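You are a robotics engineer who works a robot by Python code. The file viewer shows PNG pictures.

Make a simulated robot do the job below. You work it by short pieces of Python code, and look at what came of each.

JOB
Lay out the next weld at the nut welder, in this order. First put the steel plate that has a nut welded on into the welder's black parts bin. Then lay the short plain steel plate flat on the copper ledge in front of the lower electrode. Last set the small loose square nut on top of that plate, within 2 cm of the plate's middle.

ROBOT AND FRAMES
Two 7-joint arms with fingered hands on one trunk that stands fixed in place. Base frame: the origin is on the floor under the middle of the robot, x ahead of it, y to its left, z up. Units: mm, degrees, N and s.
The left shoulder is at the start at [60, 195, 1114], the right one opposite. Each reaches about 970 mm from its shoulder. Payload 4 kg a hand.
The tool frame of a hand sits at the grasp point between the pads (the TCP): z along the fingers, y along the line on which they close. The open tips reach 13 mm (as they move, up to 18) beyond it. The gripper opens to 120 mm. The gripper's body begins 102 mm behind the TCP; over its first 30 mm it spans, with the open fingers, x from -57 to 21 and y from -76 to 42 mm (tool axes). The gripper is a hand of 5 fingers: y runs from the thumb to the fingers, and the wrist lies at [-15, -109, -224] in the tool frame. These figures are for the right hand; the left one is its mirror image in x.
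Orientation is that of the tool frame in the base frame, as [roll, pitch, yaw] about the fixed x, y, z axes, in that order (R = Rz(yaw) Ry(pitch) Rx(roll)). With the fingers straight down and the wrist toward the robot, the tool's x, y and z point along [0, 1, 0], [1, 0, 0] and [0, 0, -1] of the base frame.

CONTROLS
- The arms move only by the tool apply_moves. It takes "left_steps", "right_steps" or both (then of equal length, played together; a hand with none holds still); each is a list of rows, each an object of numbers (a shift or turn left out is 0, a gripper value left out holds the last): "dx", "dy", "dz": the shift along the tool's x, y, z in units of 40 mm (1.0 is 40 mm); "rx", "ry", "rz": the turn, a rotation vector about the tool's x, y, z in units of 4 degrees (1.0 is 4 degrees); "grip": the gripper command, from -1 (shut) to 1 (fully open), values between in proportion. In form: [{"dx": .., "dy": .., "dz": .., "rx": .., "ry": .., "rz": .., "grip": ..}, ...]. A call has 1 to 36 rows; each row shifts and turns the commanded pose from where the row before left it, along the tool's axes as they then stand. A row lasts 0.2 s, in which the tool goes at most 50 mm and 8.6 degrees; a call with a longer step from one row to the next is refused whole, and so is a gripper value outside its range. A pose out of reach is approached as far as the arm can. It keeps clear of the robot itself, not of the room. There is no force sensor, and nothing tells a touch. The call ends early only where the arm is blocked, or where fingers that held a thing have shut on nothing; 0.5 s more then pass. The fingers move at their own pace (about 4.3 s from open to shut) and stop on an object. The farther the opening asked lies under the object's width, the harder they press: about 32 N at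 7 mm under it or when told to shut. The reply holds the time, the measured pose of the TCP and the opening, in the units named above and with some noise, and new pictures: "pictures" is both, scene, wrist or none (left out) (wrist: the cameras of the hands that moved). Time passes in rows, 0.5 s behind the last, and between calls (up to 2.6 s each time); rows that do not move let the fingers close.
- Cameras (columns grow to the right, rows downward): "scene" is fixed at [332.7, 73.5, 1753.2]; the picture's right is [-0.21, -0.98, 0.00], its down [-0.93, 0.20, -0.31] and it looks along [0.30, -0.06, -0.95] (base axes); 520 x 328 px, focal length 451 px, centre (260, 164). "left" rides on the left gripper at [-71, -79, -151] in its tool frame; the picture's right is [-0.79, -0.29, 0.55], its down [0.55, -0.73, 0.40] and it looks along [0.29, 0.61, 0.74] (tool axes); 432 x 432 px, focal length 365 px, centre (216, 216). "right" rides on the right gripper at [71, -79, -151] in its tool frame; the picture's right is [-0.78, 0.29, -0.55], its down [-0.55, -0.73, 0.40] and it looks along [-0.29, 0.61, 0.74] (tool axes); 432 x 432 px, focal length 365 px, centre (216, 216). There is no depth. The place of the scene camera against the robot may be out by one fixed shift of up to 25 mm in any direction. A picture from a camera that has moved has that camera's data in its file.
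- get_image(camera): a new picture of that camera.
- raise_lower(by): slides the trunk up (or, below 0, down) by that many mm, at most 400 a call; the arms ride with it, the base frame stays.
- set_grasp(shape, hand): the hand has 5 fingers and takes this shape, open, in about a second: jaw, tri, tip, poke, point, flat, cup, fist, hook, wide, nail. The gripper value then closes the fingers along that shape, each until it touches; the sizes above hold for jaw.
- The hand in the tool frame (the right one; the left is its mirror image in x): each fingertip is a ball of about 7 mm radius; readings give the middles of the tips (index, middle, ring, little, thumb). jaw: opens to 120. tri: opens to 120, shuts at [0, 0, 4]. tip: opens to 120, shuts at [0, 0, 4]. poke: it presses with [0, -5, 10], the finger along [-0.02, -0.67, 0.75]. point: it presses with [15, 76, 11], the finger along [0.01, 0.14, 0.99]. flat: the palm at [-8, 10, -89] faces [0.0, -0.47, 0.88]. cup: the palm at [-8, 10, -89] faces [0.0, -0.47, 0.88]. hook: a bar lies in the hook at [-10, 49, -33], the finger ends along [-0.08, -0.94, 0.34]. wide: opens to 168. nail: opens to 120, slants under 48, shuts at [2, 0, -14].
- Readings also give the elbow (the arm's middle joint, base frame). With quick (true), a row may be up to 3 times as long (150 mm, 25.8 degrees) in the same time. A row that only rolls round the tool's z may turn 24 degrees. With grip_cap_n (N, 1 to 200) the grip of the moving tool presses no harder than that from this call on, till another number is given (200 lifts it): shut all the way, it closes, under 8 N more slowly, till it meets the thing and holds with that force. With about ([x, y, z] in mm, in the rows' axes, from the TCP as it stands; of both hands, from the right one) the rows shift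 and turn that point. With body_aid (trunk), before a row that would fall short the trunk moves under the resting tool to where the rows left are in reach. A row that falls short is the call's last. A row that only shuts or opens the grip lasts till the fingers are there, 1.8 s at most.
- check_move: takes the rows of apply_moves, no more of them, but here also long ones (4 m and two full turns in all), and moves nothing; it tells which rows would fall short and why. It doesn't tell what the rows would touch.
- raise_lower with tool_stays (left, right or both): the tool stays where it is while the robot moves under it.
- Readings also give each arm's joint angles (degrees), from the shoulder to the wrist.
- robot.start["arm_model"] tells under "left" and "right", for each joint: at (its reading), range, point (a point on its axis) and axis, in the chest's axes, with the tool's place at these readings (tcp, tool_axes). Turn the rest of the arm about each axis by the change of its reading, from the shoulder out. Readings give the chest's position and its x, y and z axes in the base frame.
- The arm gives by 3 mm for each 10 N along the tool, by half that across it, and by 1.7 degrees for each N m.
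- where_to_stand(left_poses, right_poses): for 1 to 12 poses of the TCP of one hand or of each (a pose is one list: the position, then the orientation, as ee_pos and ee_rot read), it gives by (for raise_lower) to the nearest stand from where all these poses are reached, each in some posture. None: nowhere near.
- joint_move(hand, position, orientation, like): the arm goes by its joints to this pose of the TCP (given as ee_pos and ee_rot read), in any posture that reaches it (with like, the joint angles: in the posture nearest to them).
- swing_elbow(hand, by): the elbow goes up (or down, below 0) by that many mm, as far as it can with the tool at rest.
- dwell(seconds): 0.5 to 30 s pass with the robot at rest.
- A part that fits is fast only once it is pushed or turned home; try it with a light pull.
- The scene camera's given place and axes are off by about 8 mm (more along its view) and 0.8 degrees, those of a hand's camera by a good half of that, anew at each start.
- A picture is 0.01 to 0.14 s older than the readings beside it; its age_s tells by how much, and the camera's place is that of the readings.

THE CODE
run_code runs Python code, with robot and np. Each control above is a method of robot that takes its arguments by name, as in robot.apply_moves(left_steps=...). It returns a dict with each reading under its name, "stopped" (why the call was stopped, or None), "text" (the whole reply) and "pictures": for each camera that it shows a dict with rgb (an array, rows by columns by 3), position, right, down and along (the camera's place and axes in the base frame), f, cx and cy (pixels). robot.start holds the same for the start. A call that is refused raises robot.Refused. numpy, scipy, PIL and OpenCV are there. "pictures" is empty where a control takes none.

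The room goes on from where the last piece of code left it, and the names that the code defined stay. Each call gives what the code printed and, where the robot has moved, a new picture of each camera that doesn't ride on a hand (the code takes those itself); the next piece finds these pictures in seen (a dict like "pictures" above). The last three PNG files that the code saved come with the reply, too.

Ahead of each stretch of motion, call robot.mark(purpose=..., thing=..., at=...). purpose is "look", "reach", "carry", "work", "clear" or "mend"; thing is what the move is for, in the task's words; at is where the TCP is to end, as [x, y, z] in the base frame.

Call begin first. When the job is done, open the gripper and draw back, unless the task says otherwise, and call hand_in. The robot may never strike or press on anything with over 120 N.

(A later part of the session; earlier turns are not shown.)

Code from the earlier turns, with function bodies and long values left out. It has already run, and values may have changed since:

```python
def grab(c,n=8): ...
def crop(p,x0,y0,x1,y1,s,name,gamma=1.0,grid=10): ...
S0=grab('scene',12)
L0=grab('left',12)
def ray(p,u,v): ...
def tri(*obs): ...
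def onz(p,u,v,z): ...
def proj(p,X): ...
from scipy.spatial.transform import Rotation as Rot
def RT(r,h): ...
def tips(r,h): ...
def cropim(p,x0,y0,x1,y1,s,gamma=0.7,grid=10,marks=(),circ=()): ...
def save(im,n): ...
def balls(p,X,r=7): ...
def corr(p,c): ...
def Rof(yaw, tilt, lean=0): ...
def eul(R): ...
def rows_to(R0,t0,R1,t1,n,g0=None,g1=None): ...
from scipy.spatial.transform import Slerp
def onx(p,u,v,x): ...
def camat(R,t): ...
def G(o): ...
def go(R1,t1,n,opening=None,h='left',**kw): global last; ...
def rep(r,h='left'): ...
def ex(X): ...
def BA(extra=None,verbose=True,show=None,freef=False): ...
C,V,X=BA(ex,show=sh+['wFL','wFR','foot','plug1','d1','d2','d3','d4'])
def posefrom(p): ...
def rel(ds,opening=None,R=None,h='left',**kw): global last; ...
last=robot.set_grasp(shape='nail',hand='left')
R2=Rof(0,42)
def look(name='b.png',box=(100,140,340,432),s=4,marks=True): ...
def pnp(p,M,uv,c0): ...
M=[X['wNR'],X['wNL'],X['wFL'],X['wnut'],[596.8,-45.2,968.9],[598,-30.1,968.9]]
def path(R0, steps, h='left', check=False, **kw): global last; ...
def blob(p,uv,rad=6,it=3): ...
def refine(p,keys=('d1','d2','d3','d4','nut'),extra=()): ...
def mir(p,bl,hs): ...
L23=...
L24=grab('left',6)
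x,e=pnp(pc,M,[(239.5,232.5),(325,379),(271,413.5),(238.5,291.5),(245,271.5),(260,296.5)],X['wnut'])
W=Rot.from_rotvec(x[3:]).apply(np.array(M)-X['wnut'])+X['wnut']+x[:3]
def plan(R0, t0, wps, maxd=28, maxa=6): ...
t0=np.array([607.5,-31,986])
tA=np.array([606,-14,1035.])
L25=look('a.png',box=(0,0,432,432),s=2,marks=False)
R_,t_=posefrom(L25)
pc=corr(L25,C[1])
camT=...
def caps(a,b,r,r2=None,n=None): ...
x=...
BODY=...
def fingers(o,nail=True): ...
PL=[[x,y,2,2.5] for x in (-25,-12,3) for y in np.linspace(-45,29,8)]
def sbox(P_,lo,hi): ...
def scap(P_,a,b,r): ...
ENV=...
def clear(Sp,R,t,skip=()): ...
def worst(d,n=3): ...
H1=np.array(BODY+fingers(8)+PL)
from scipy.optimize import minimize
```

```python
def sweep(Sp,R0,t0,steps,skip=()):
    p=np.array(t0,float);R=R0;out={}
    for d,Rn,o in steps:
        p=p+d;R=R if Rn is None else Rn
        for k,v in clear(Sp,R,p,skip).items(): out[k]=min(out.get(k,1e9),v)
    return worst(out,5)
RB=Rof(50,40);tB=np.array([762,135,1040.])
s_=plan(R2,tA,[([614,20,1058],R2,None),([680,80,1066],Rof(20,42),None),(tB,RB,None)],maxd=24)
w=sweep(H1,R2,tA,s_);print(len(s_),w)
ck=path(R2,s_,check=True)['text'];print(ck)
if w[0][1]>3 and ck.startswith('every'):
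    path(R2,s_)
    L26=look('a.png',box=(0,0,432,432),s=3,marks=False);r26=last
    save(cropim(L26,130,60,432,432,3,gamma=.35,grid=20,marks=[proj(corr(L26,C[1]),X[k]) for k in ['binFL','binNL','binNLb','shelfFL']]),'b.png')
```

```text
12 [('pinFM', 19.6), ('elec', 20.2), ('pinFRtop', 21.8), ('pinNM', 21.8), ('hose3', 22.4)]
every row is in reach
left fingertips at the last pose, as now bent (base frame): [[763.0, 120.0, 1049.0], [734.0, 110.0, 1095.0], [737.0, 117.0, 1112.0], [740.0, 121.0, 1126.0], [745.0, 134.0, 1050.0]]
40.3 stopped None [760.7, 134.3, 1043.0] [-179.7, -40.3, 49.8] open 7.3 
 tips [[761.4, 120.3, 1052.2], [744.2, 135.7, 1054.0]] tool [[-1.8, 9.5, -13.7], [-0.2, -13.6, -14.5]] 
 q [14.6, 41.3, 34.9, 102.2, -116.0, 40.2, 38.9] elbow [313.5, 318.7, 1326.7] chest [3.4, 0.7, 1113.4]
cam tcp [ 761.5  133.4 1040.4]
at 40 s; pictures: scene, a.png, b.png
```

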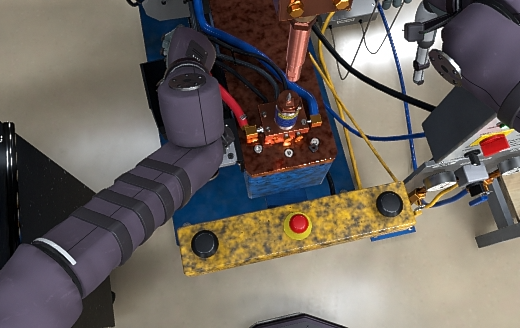

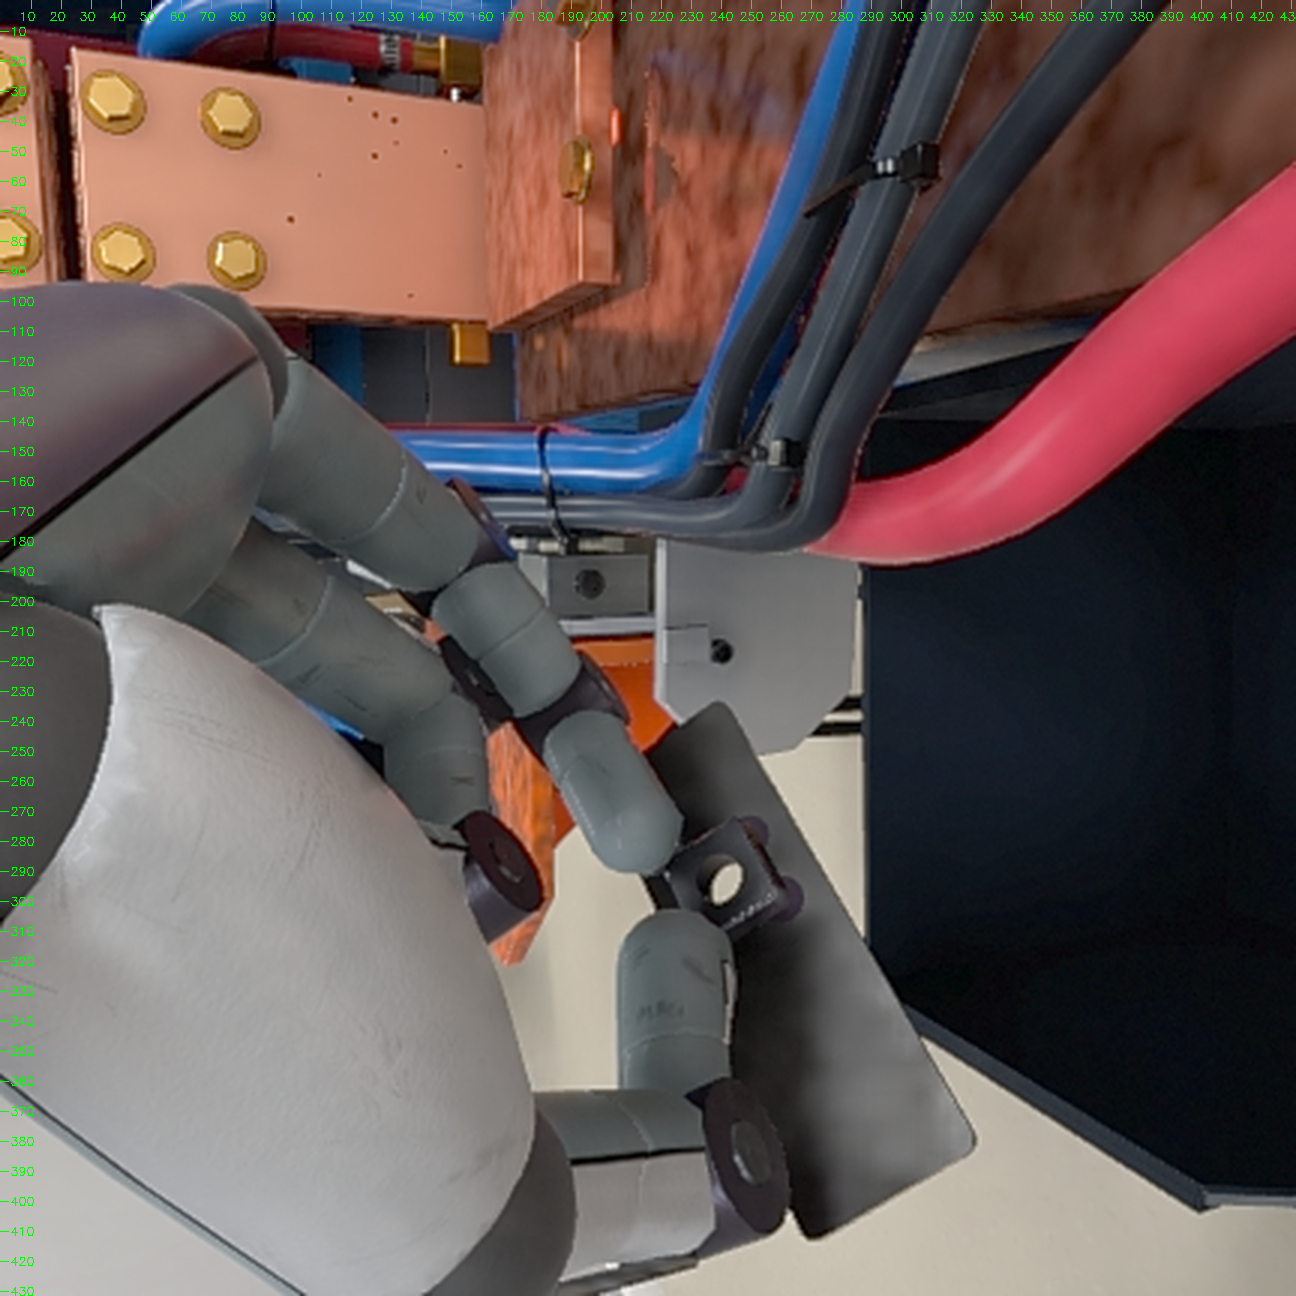

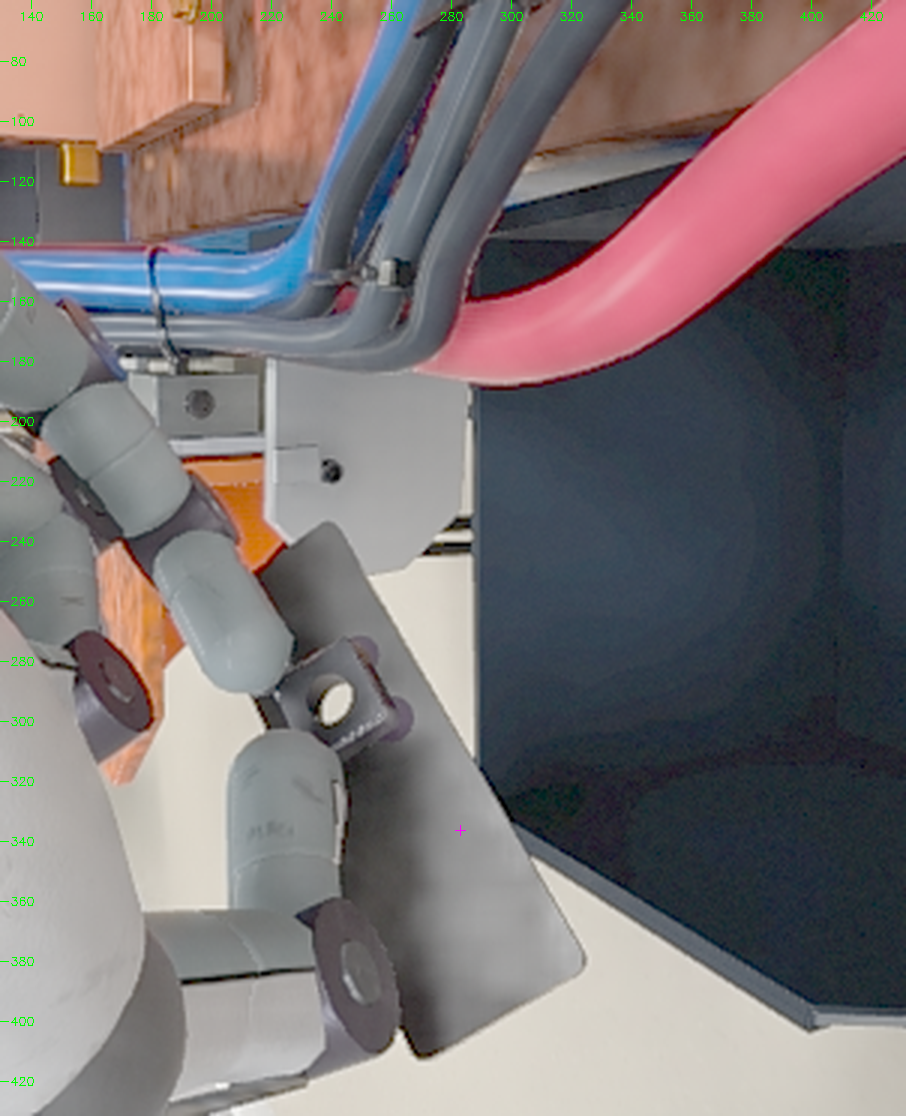

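```python
pc=corr(L26,C[1])
print('lip step',tri((V['S'],149,108.5),(V['L0'],278.5,183),(pc,400,403)))
print('tie1',tri((V['S'],235,64.3),(pc,307,54)),'tie2',tri((V['S'],207,52),(pc,261,150)))
def edge(p1,uv,p2,a,b):
    o,d=ray(p1,*uv);o2,da=ray(p2,*a);_,db=ray(p2,*b);n=np.cross(da,db);return o+d*((o2-o)@n)/(d@n)
print('back rim',[edge(V['S'],uv,pc,(287,190),(287.5,310)) for uv in [(139.5,64),(165,57.8),(193,51.3)]])
print('back rim',[edge(V['L0'],uv,pc,(287,190),(287.5,310)) for uv in [(249,139.5),(310,92)]])
print('floor back edge',onx(pc,410,250,838),onx(pc,411,143,838),onx(pc,408,307,838))
print('hose edge',[edge(V['S'],uv,pc,a,b) for uv,a,b in [((198,70),(300,188),(325,184)),((204,82),(345,175),(365,162))]])
for uv in [(200,60),(203,70),(209,80),(219,90),(229,101)]:
    zs=np.arange(930,1030,10);print(uv,[(int(z),proj(pc,onz(V['S'],*uv,z)).round().tolist()) for z in zs[2:8]],onz(V['S'],*uv,970))
```

```text
lip step (array([739.6, 192.3, 953.3]), [1.3, 1.1, 0.7])
tie1 (array([779.2,  17.5, 988.1]), [0.2, 0.2]) tie2 (array([811.4,  64.2, 995.3]), [0.3, 0.3])
back rim [array([837.2, 198.5, 955.4]), array([841.6, 147.6, 954.1]), array([845.3,  91. , 953.6])]
back rim [array([845.7, 197.1, 949.7]), array([843.2,  86.4, 955.1])]
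floor back edge [838.  145.2 831.6] [838.   54.9 839.4] [838.  196.9 829. ]
hose edge [array([ 734.9,   86.4, 1066.5]), array([751.8,  81.1, 992.4])]
(200, 60) [(950, [309.0, 177.0]), (960, [302.0, 177.0]), (970, [295.0, 178.0]), (980, [287.0, 178.0]), (990, [278.0, 178.0]), (1000, [269.0, 179.0])] [812.8  80.6 970. ]
(203, 70) [(950, [332.0, 175.0]), (960, [325.0, 175.0]), (970, [318.0, 175.0]), (980, [310.0, 176.0]), (990, [301.0, 176.0]), (1000, [292.0, 177.0])] [790.1  78.7 970. ]
(209, 80) [(950, [362.0, 162.0]), (960, [356.0, 162.0]), (970, [349.0, 162.0]), (980, [341.0, 162.0]), (990, [332.0, 161.0]), (1000, [323.0, 161.0])] [766.5  71.2 970. ]
(219, 90) [(950, [403.0, 130.0]), (960, [397.0, 129.0]), (970, [391.0, 127.0]), (980, [383.0, 126.0]), (990, [375.0, 124.0]), (1000, [366.0, 122.0])] [741.7  56.4 970. ]
(229, 101) [(950, [461.0, 88.0]), (960, [457.0, 85.0]), (970, [452.0, 81.0]), (980, [447.0, 77.0]), (990, [440.0, 72.0]), (1000, [433.0, 66.0])] [715.3  42.2 970. ]
at 40 s; pictures: none, as the robot has not moved
```

```python
ENV.update({'binB':(sbox,(837,42,825),(843,197,956)),'binL':(sbox,(735,187,825),(843,197,956)),'binR':(sbox,(720,38,825),(843,52,956)),
'hose1':(scap,(660,20,976),(766,71,973),10),'hose2':(scap,(766,73,973),(812,81,975),10),'hose3':(scap,(815,62,992),(850,70,1000),18),'hose4':(scap,(850,66,1000),(850,66,1300),24)})
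RC=Rof(85,8);tC=np.array([774,129,920.])
s_=plan(RB,tB,[([770,132,992],Rof(75,20),None),(tC,RC,None)],maxd=22,maxa=5.5)
w=sweep(H1,RB,tB,s_);print(len(s_),w, worst(clear(BODY+fingers(22),RC,tC)))
ck=path(RB,s_,check=True)['text'];print(ck)
if w[0][1]>3 and ck.startswith('every'):
    robot.mark(purpose='carry',thing='steel plate with the nut welded on',at=tC.tolist())
    path(RB,s_)
    L27=look('a.png',box=(0,0,432,432),s=2,marks=False);r27=last
```

```text
11 [('binF', 0.2), ('binB', 6.0), ('hose2', 7.9), ('hose3', 13.0), ('hose4', 13.2)] [('binB', 2.6), ('hose2', 8.1), ('hose3', 13.3)]
every row is in reach
left fingertips at the last pose, as now bent (base frame): [[783.0, 124.0, 933.0], [766.0, 128.0, 985.0], [767.0, 142.0, 996.0], [767.0, 155.0, 1005.0], [760.0, 126.0, 934.0]]
at 40 s; pictures: scene
```

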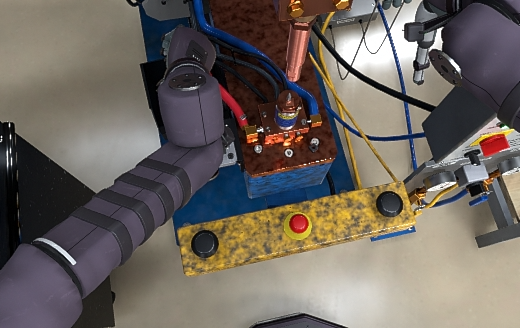

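```python
RC=Rof(85,7);tC=np.array([773,130,928.])
s_=plan(RB,tB,[([770,133,994],Rof(75,20),None),(tC,RC,None)],maxd=22,maxa=5.5)
w=sweep(H1,RB,tB,s_);print(len(s_),w, worst(clear(BODY+fingers(20),RC,tC)))
if w[0][1]>3:
    robot.mark(purpose='carry',thing='steel plate with the nut welded on',at=tC.tolist())
    path(RB,s_)
    L27=look('a.png',box=(0,0,432,432),s=2,marks=False);r27=last
```

```text
11 [('binF', 8.5), ('hose2', 12.1), ('binB', 12.4), ('hose4', 13.8), ('hose3', 15.5)] [('binB', 9.0), ('hose2', 12.4), ('hose3', 16.6)]
43.0 stopped None [772.8, 129.2, 930.0] [179.8, -7.1, 85.2] open 7.3 
 tips [[781.9, 124.9, 943.4], [759.0, 128.4, 944.3]] tool [[-1.8, 9.5, -13.7], [-0.2, -13.6, -14.5]] 
 q [15.5, 54.9, 35.9, 88.4, -99.5, 44.2, 63.9] elbow [361.1, 313.6, 1262.0] chest [3.6, 0.7, 1113.5]
cam tcp [773.1 128.7 929.5]
at 43 s; pictures: scene, a.png
```

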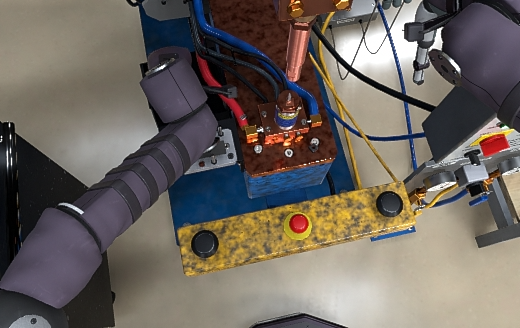

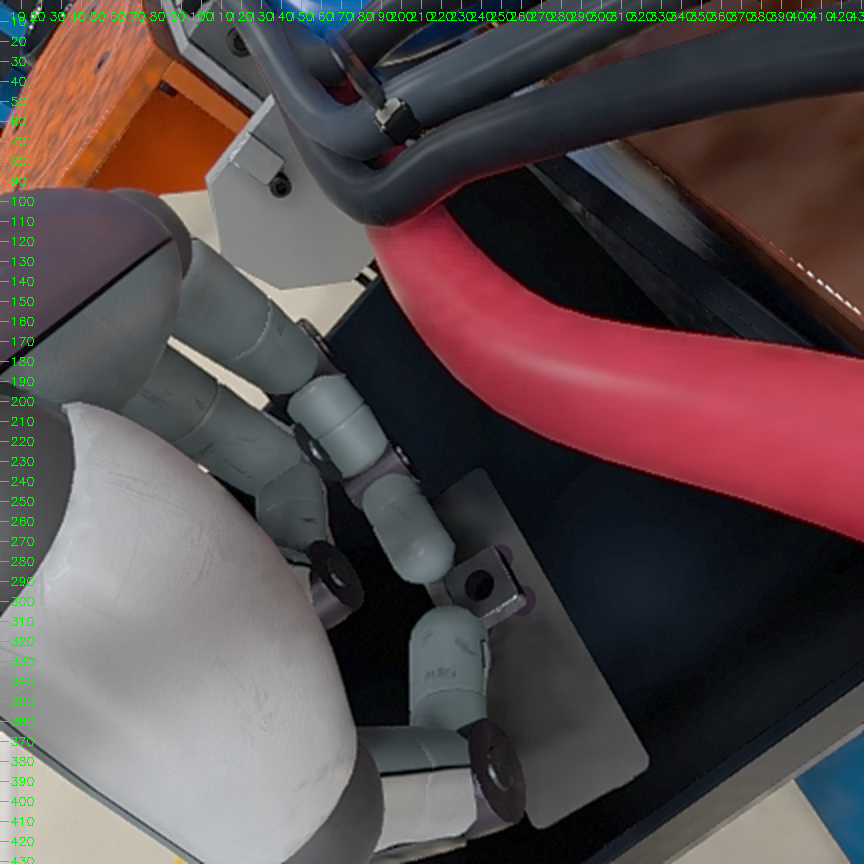

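```python
pc=corr(L27,C[1])
print('front rim',[edge(V['S'],uv,pc,(305,432),(432,330)) for uv in [(160,126),(190,118),(226,110.5)]])
R_,t_=posefrom(L27);print('plate ends',[R_@np.array(q)+t_ for q in [(-26.7,-44.5,0),(0,-46.6,3),(-19,28.7,1)]])
robot.mark(purpose='clear',thing='steel plate with the nut welded on',at=[776,130,924])
rel([[3,0,-4],[0,0,0]],opening=[None,20],R=RC)
L28=look('a.png',box=(0,0,432,432),s=2,marks=False);r28=last
tC=tC+[3,0,-4]
```

```text
front rim [array([709. , 181.2, 931.8]), array([715.8, 122. , 927.4]), array([727.6,  49.5, 905.2])]
plate ends [array([726.5, 106. , 926.1]), array([726.7, 133. , 926.4]), array([800.1, 107.6, 926.2])]
44.3 stopped None [775.1, 128.6, 924.6] [179.9, -7.1, 85.2] open 20.0 
 tips [[792.1, 125.1, 937.3], [756.3, 128.0, 937.6]] tool [[-0.5, 17.3, -12.8], [-0.6, -18.7, -13.2]] 
 q [15.2, 55.7, 35.6, 87.4, -99.6, 44.2, 63.7] elbow [362.3, 308.3, 1252.1] chest [3.6, 0.7, 1113.5]
cam tcp [775.8 127.9 924.8]
at 44 s; pictures: scene, a.png
```

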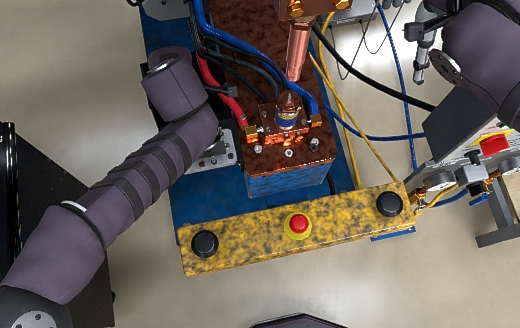

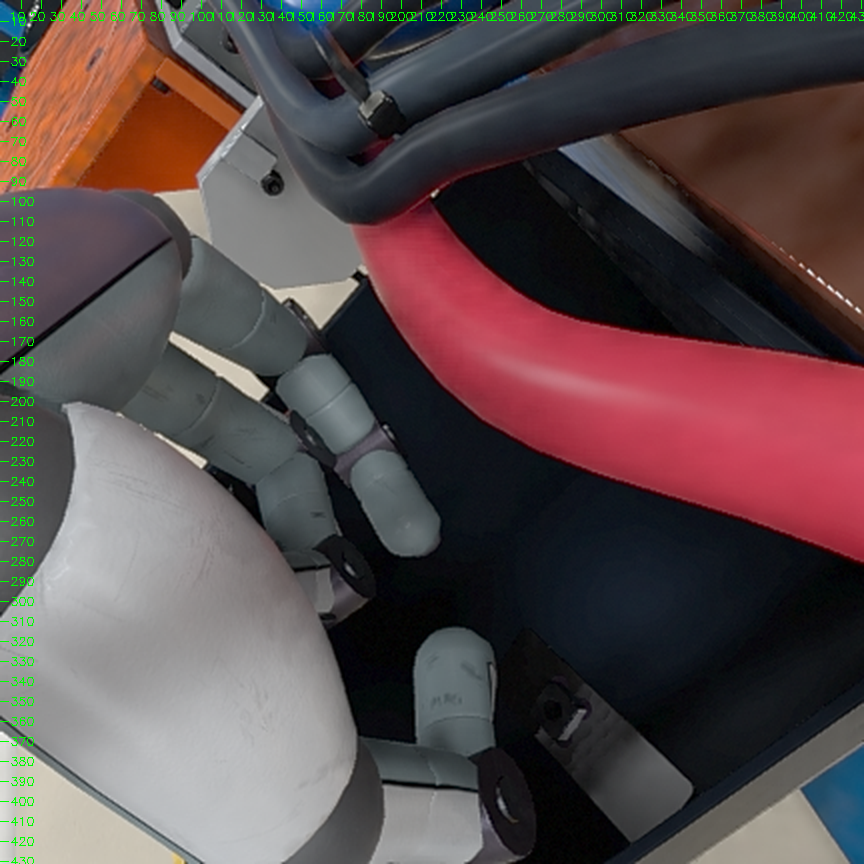

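```python
RR0,tR0=RT(last,'right')
for yaw in (26,13,0):
  for p in ([593,-90,963],[592,-48,966]):
    print(yaw,p,robot.where_to_stand(right_poses=[list(p)+list(eul(Rof(yaw,0)))])['text'])
s_=plan(RR0,tR0,[([590,-130,1090],Rof(40,0),None),([590,-92,1030],Rof(26,0),None),([593,-90,963],Rof(26,0),None),([592,-48,990],Rof(10,0),None),([592,-48,966],Rof(10,0),None)])
r=path(RR0,s_,h='right',check=True);print(r['text'],r.keys())
Sc=V['S']
print(tri((V['L3'],236.5,104),(V['L4'],207.5,77),(corr(L25,C[1]),246,43)))
for uv in [(422,124),(435.5,162),(455,86)]:
    print(uv,tri((Sc,*uv),(V['L3'],236.5,104)),tri((Sc,*uv),(V['L3'],265,35)))
save(cropim(S0,380,40,520,240,6),'a.png')
print(last['text'])
```

```text
26 [593, -90, 963] by: 0.0
26 [592, -48, 966] by: -100.0
13 [593, -90, 963] by: 0.0
13 [592, -48, 966] by: 0.0
0 [593, -90, 963] by: 0.0
0 [592, -48, 966] by: 0.0
every row is in reach
right fingertips at the last pose, as now bent (base frame): [[608.0, -113.0, 961.0], [592.0, -116.0, 961.0], [575.0, -120.0, 966.0], [560.0, -124.0, 984.0], [579.0, 18.0, 964.0]] dict_keys(['stopped', 'text', 'every row is in reach', 'right fingertips at the last pose, as now bent (base frame)', 'pictures'])
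(array([ 617.3, -330.6,  901.5]), [0.7, 1.0, 0.4])
(422, 124) (array([ 619.1, -334.5,  899. ]), [0.4, 0.4]) (array([ 573.1, -328.5,  910.9]), [40.6, 40.6])
(435.5, 162) (array([ 561. , -302.4,  929. ]), [36.3, 36.3]) (array([ 535.3, -334.2,  899.9]), [0.9, 0.9])
(455, 86) (array([ 714. , -489.9,  805.7]), [12.9, 12.9]) (array([ 632.4, -446.8,  854.5]), [68.3, 68.3])
time_s: 44.3
left_ee_pos: [775.1, 128.6, 924.6]
left_ee_rot: [179.9, -7.1, 85.2]
left_opening: 20.0
left_shape: nail
left_fingertips: [[-0.5, 17.3, -12.8], [8.6, -8.1, -56.0], [24.6, -10.5, -65.5], [37.6, -10.8, -74.4], [-0.6, -18.7, -13.2]]
left_joint angles: [15.2, 55.7, 35.6, 87.4, -99.6, 44.2, 63.7]
left_elbow: [362.3, 308.3, 1252.1]
right_ee_pos: [667.6, -224.4, 1161.9]
right_ee_rot: [-179.9, 0.0, 90.0]
right_opening: 119.8
right_shape: jaw
right_fingertips: [[5.7, 67.4, 5.3], [-10.6, 67.5, 4.6], [-28.1, 67.9, 0.6], [-43.3, 68.9, -16.9], [-0.1, -66.3, 1.2]]
right_joint angles: [-3.6, 16.7, 9.8, 94.8, -41.9, 41.1, 30.9]
right_elbow: [194.3, -290.9, 1425.8]
left joints allow a turn about the tool's z of: [80.0, -90.0]
trunk travel left (down, up): [-536.0, 54.0]
chest position: [3.6, 0.7, 1113.5]
chest axes: [[1.0, 0.0, -0.0025], [0.0, 1.0, 0.0001], [0.0025, -0.0001, 1.0]]
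at 44 s; pictures: scene, a.png
```

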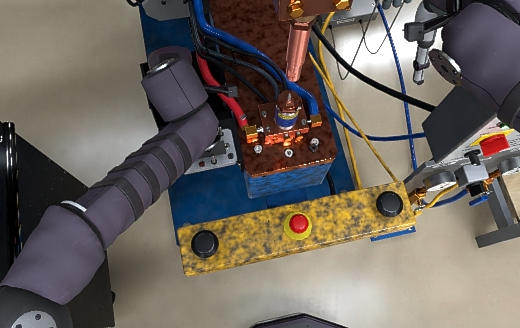

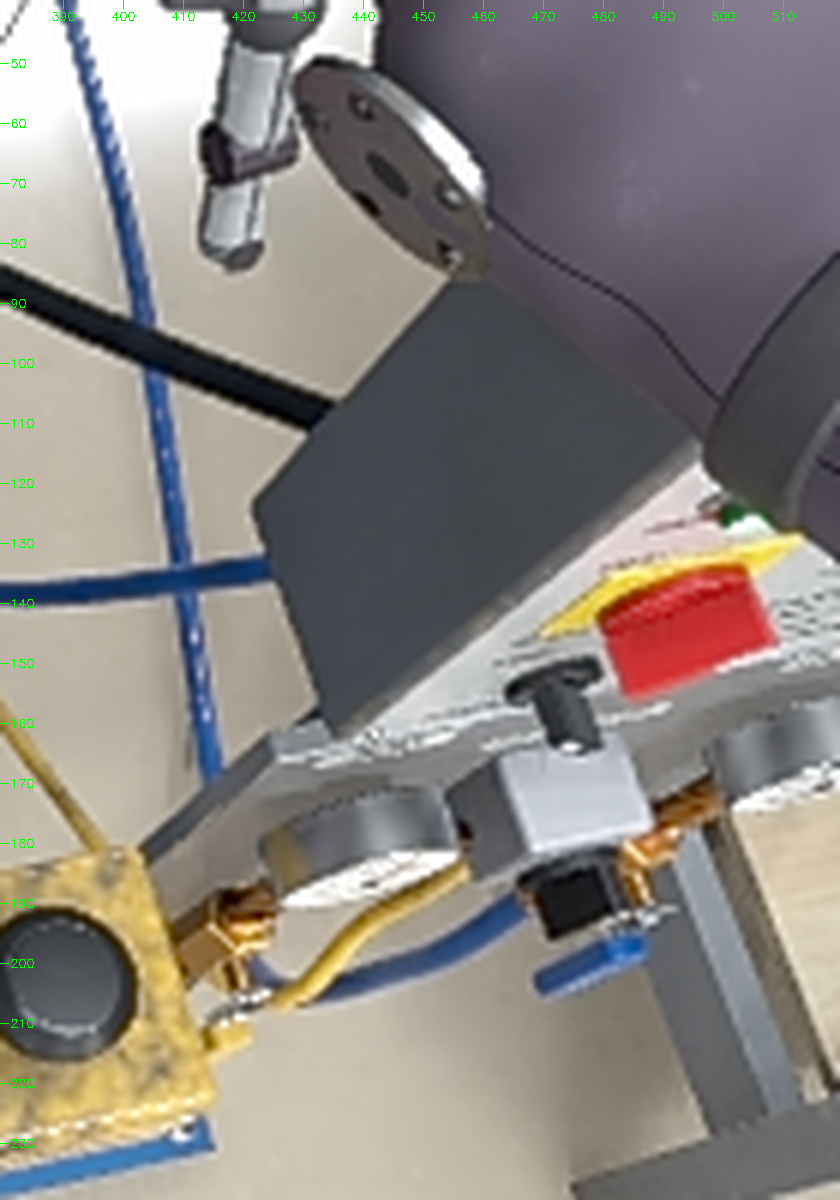

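```python
ENV['ctl']=(sbox,(490,-600,850),(622,-330,1300))
def mirror(Sp): 
    Sp=np.array(Sp,float);Sp[:,0]*=-1;return Sp
RN=Rof(26,0);tN=np.array([593.5,-90.2,963.])
tRh=np.array([588,-96,1030.])
wR=[([612,-185,1095],Rof(62,0),24),(tRh,RN,24)]
sR=plan(RR0,tR0,wR,maxd=26,maxa=6)
print(len(sR),sweep(mirror(BODY+fingers(60,False)),RR0,tR0,sR),worst(clear(mirror(BODY+fingers(24)),RN,tN),5))
RP=Rof(-7,20);tW=np.array([600,175,1075.])
wL=[([770,134,995],Rof(80,8),None),([715,155,1062],Rof(52,12),None),(tW,RP,None)]
sL=plan(RC,tC,wL,maxd=30,maxa=7)
print(len(sL),sweep(BODY+fingers(20),RC,tC,sL))
c=camat(RP,tW);print({k:proj(c,X[k]) for k in ['FL','NL','NR','FR','nut']})
print(worst(clear(BODY+fingers(88,False),RP,np.array([613,104.5,1009.])),5),worst(clear(BODY+fingers(72,False),RP,np.array([613,104.5,1009.])),5))
for k in ['FL','NL','NR','FR','pinNL','pinNM','pinFM','pinFL']:print(k,X[k])
```

```text
13 [('head', 7.3), ('upper', 23.3), ('elec', 43.9), ('brassR', 44.1), ('ctl', 51.7)] [('arm', 3.0), ('brassR', 12.8), ('plugs', 21.5), ('block', 22.2), ('elec', 23.3)]
17 [('binB', 14.1), ('hose2', 15.8), ('hose3', 16.2), ('hose4', 16.3), ('binL', 30.9)]
{'FL': array([268.4, 291.3]), 'NL': array([291. , 265.4]), 'NR': array([242.6, 195.4]), 'FR': array([225.7, 218.7]), 'nut': array([212.2, 108.3])}
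[('pinNL', 6.9), ('fix', 9.9), ('pinNM', 13.0), ('pinFL', 18.5), ('pinFM', 18.7)] [('pinNL', 3.7), ('fix', 9.9), ('pinFL', 11.6), ('pinNM', 13.0), ('pinFM', 18.7)]
FL [ 626.3  141.1 1004.2]
NL [ 601.5  141.  1004.4]
NR [ 602.7   67.7 1004.2]
FR [ 626.7   68.1 1004.6]
pinNL [ 596.8  143.4 1022.7]
pinNM [ 596.9   91.6 1021.9]
pinFM [ 631.    93.  1022.1]
pinFL [ 631.   127.2 1022.3]
at 44 s; pictures: none, as the robot has not moved
```

```python
def rows_of(R0,steps):
    R=R0.copy();rows=[]
    for d,Rn,o in steps:
        v=R.T@np.array(d,float)/40;row=dict(dx=v[0],dy=v[1],dz=v[2])
        if Rn is not None:
            w=np.degrees(Rot.from_matrix(R.T@Rn).as_rotvec())/4;row.update(rx=w[0],ry=w[1],rz=w[2]);R=Rn
        if o is not None: row['grip']=G(o)
        rows.append({k:float(v) for k,v in row.items()})
    return rows
def both(a,b,check=False,**kw):
    global last
    n=max(len(a),len(b));a=a+[dict(dx=0.)]*(n-len(a));b=b+[dict(dx=0.)]*(n-len(b))
    if check: return robot.check_move(left_steps=a,right_steps=b)
    last=robot.apply_moves(left_steps=a,right_steps=b,**kw);rep(last,'left');rep(last,'right')
wR=[([594,-192,1092],Rof(64,0),24),(tRh,RN,24)]
sR=plan(RR0,tR0,wR,maxd=18,maxa=4.9)
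w=sweep(mirror(BODY+fingers(60,False)),RR0,tR0,sR);print(len(sR),w)
a,b=rows_of(RC,sL),rows_of(RR0,sR)
ck=both(a,b,check=True)['text'];print(ck)
if w[0][1]>12 and ck.startswith('every'):
    robot.mark(purpose='reach',thing='small loose square nut',at=tN.tolist())
    last=robot.set_grasp(shape='nail',hand='right')
    both(a,b)
    L30=grab('left',8);Q1=grab('right',8);r30=last
    save(cropim(L30,0,0,432,432,3,grid=20,gamma=.8),'a.png')
    save(cropim(Q1,0,0,432,432,3,grid=20,gamma=.8,marks=[proj(corr(Q1,C[2]),X[k]) for k in ['nut','blkNL','blkNR','blkFL','pintip','ledgeNR','bs1','bs2','bs3','brR','brR2','scrR']],circ=balls(corr(Q1,C[2]),tips(last,'right')[[0,4]])),'b.png')
```

```text
16 [('head', 13.5), ('upper', 24.1), ('elec', 43.9), ('brassR', 44.1), ('ctl', 50.0)]
every row is in reach
left fingertips at the last pose, as now bent (base frame): [[592.0, 157.0, 1087.0], [589.0, 182.0, 1131.0], [601.0, 183.0, 1146.0], [610.0, 182.0, 1158.0], [596.0, 191.0, 1089.0]]
right fingertips at the last pose, as now bent (base frame): [[621.0, -154.0, 1026.0], [606.0, -161.0, 1026.0], [591.0, -170.0, 1031.0], [578.0, -177.0, 1049.0], [557.0, -36.0, 1028.0]]
50.1 stopped None [597.6, 172.3, 1076.4] [-179.8, -20.2, -7.0] open 20.0 
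 tips [[590.7, 155.7, 1088.2], [594.8, 191.4, 1088.6]] tool [[-0.5, 17.3, -12.8], [-0.6, -18.7, -13.2]] 
 q [58.8, 50.3, 93.7, 105.6, -44.9, 60.6, -62.3] elbow [232.5, 468.3, 1256.8] chest [2.1, 0.7, 1112.9]
50.1 stopped None [587.1, -98.3, 1029.5] [179.8, 0.1, 25.8] open 24.6 
 tips [[596.8, -114.9, 1042.0], [578.9, -79.5, 1043.9]] tool [[1.5, 19.2, -12.4], [0.8, -20.4, -14.5]] 
 q [-27.7, 31.5, 2.2, 108.8, -60.3, 71.4, 128.4] elbow [251.6, -196.3, 1410.1] chest [2.1, 0.7, 1112.9]
at 50 s; pictures: scene, a.png, b.png
```

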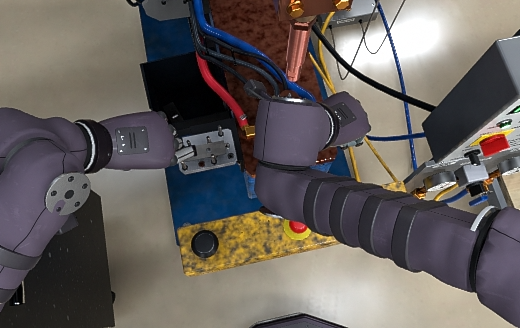

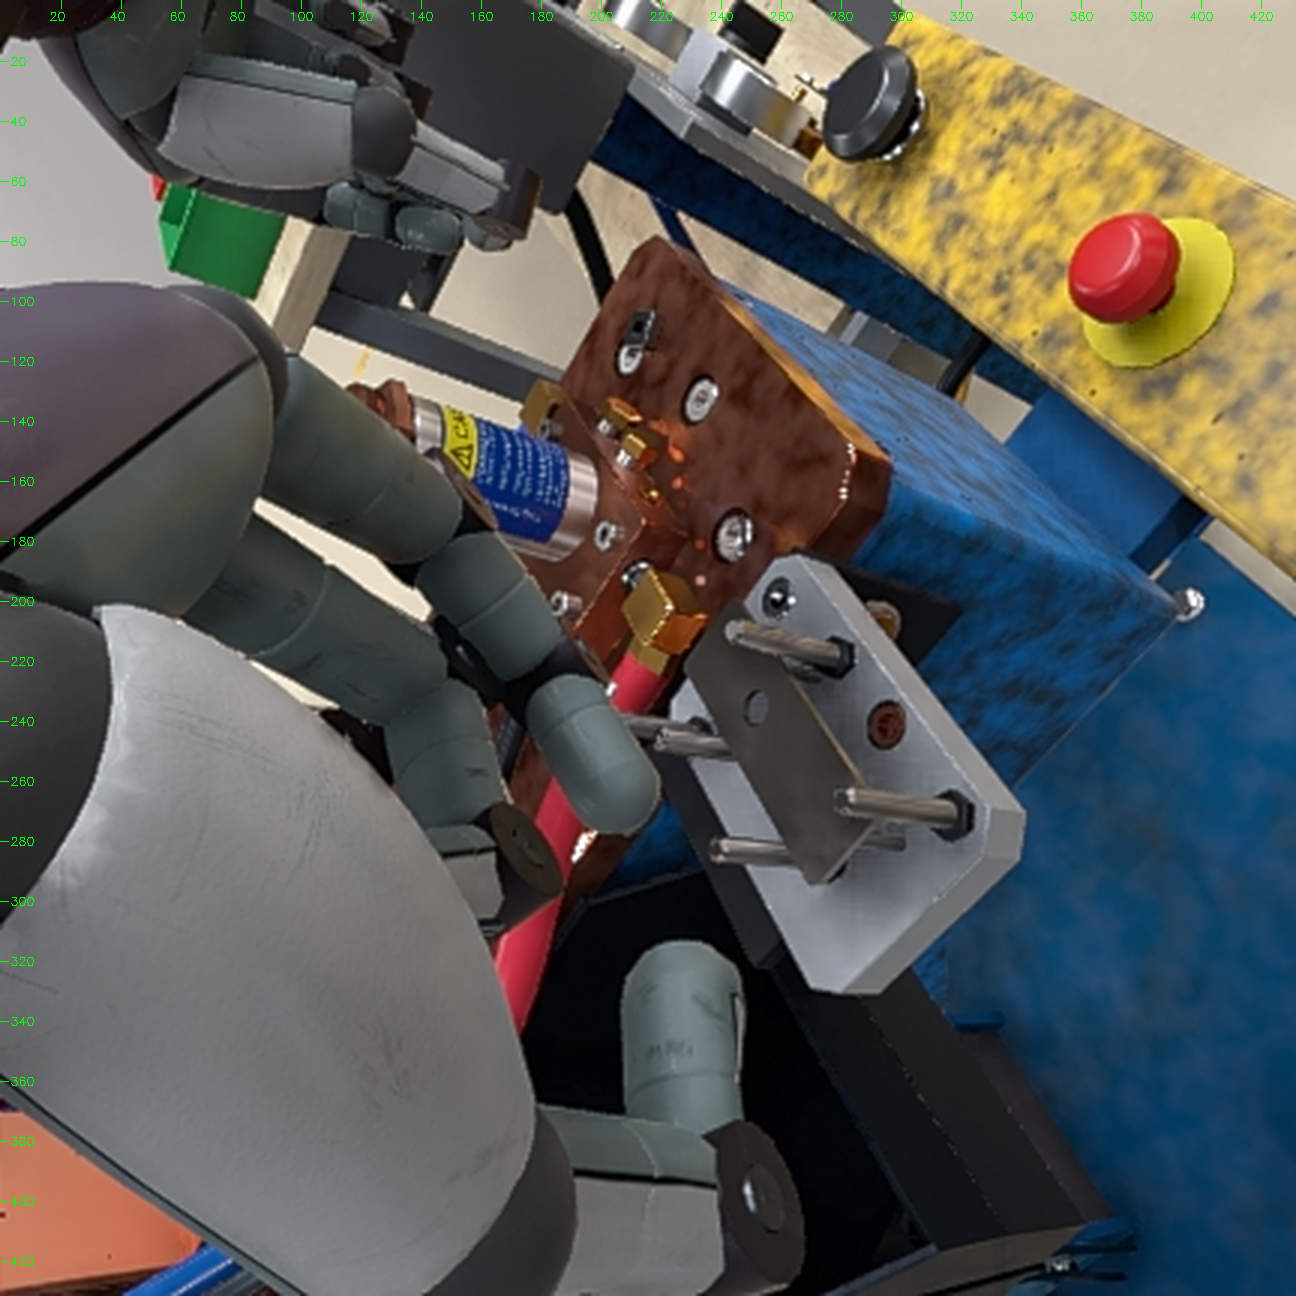

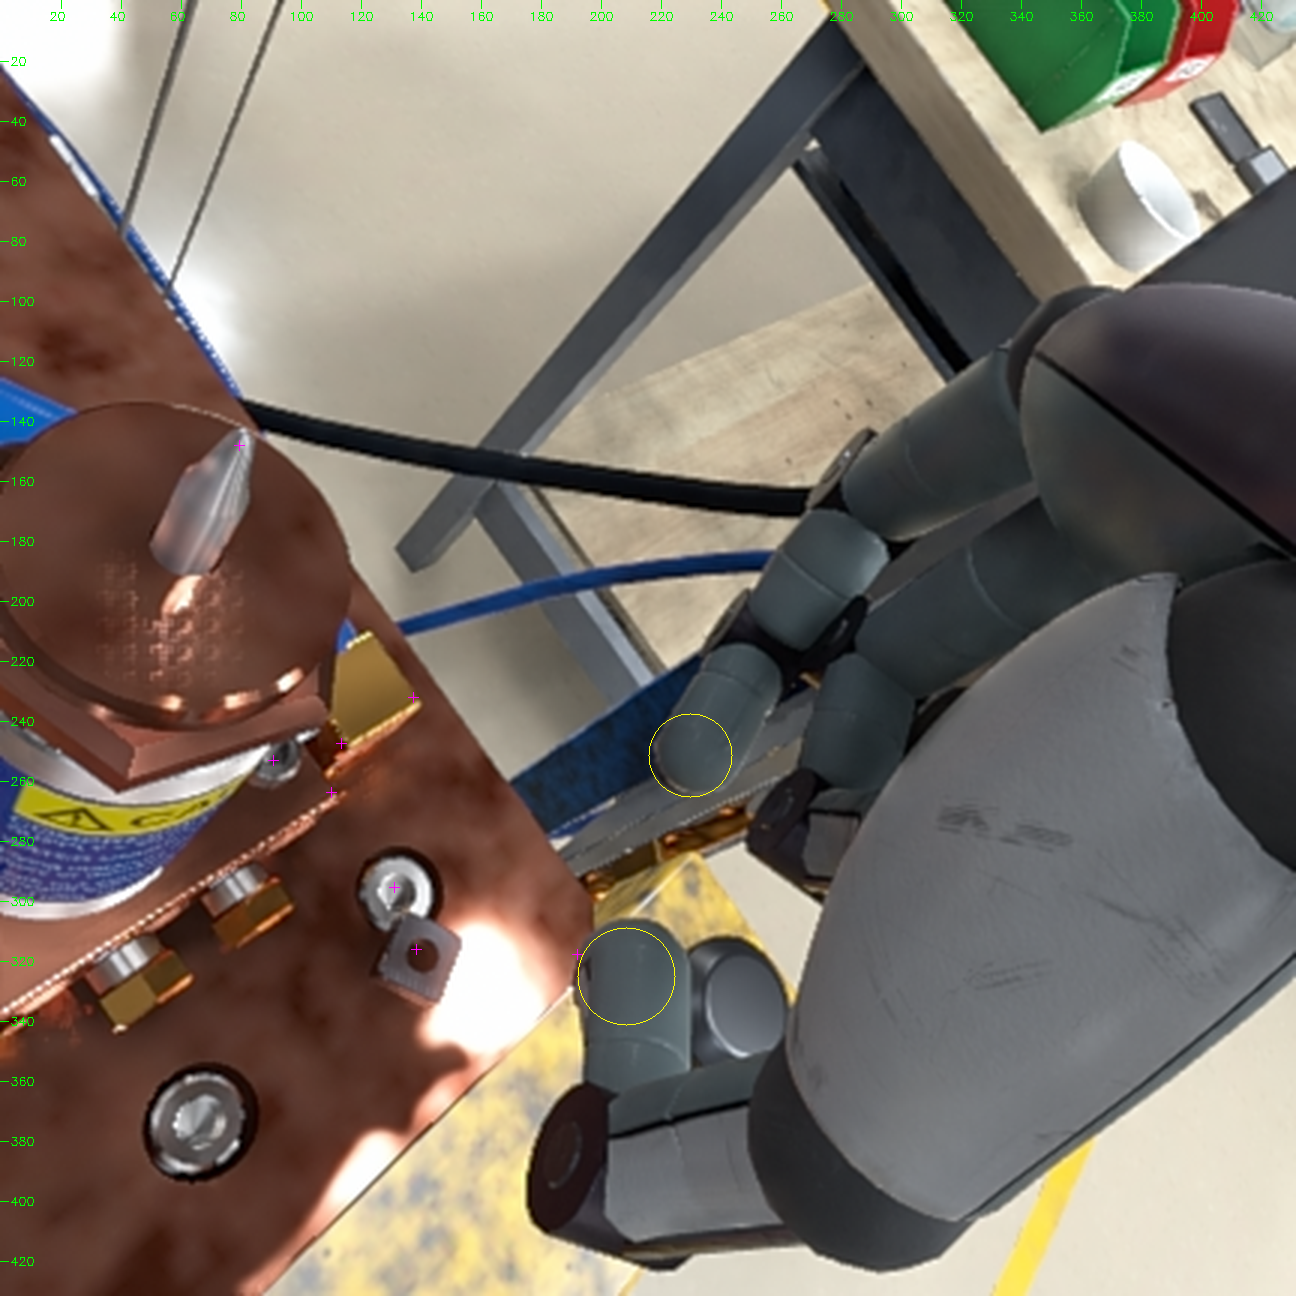

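```python
save(cropim(Q1,30,195,210,400,6,gamma=.7),'a.png')
save(cropim(L30,180,160,345,335,7,gamma=.8),'b.png')
save(cropim(L30,130,40,260,160,8,gamma=.6),'c.png')
```

```text
at 50 s; pictures: a.png, b.png, c.png
```

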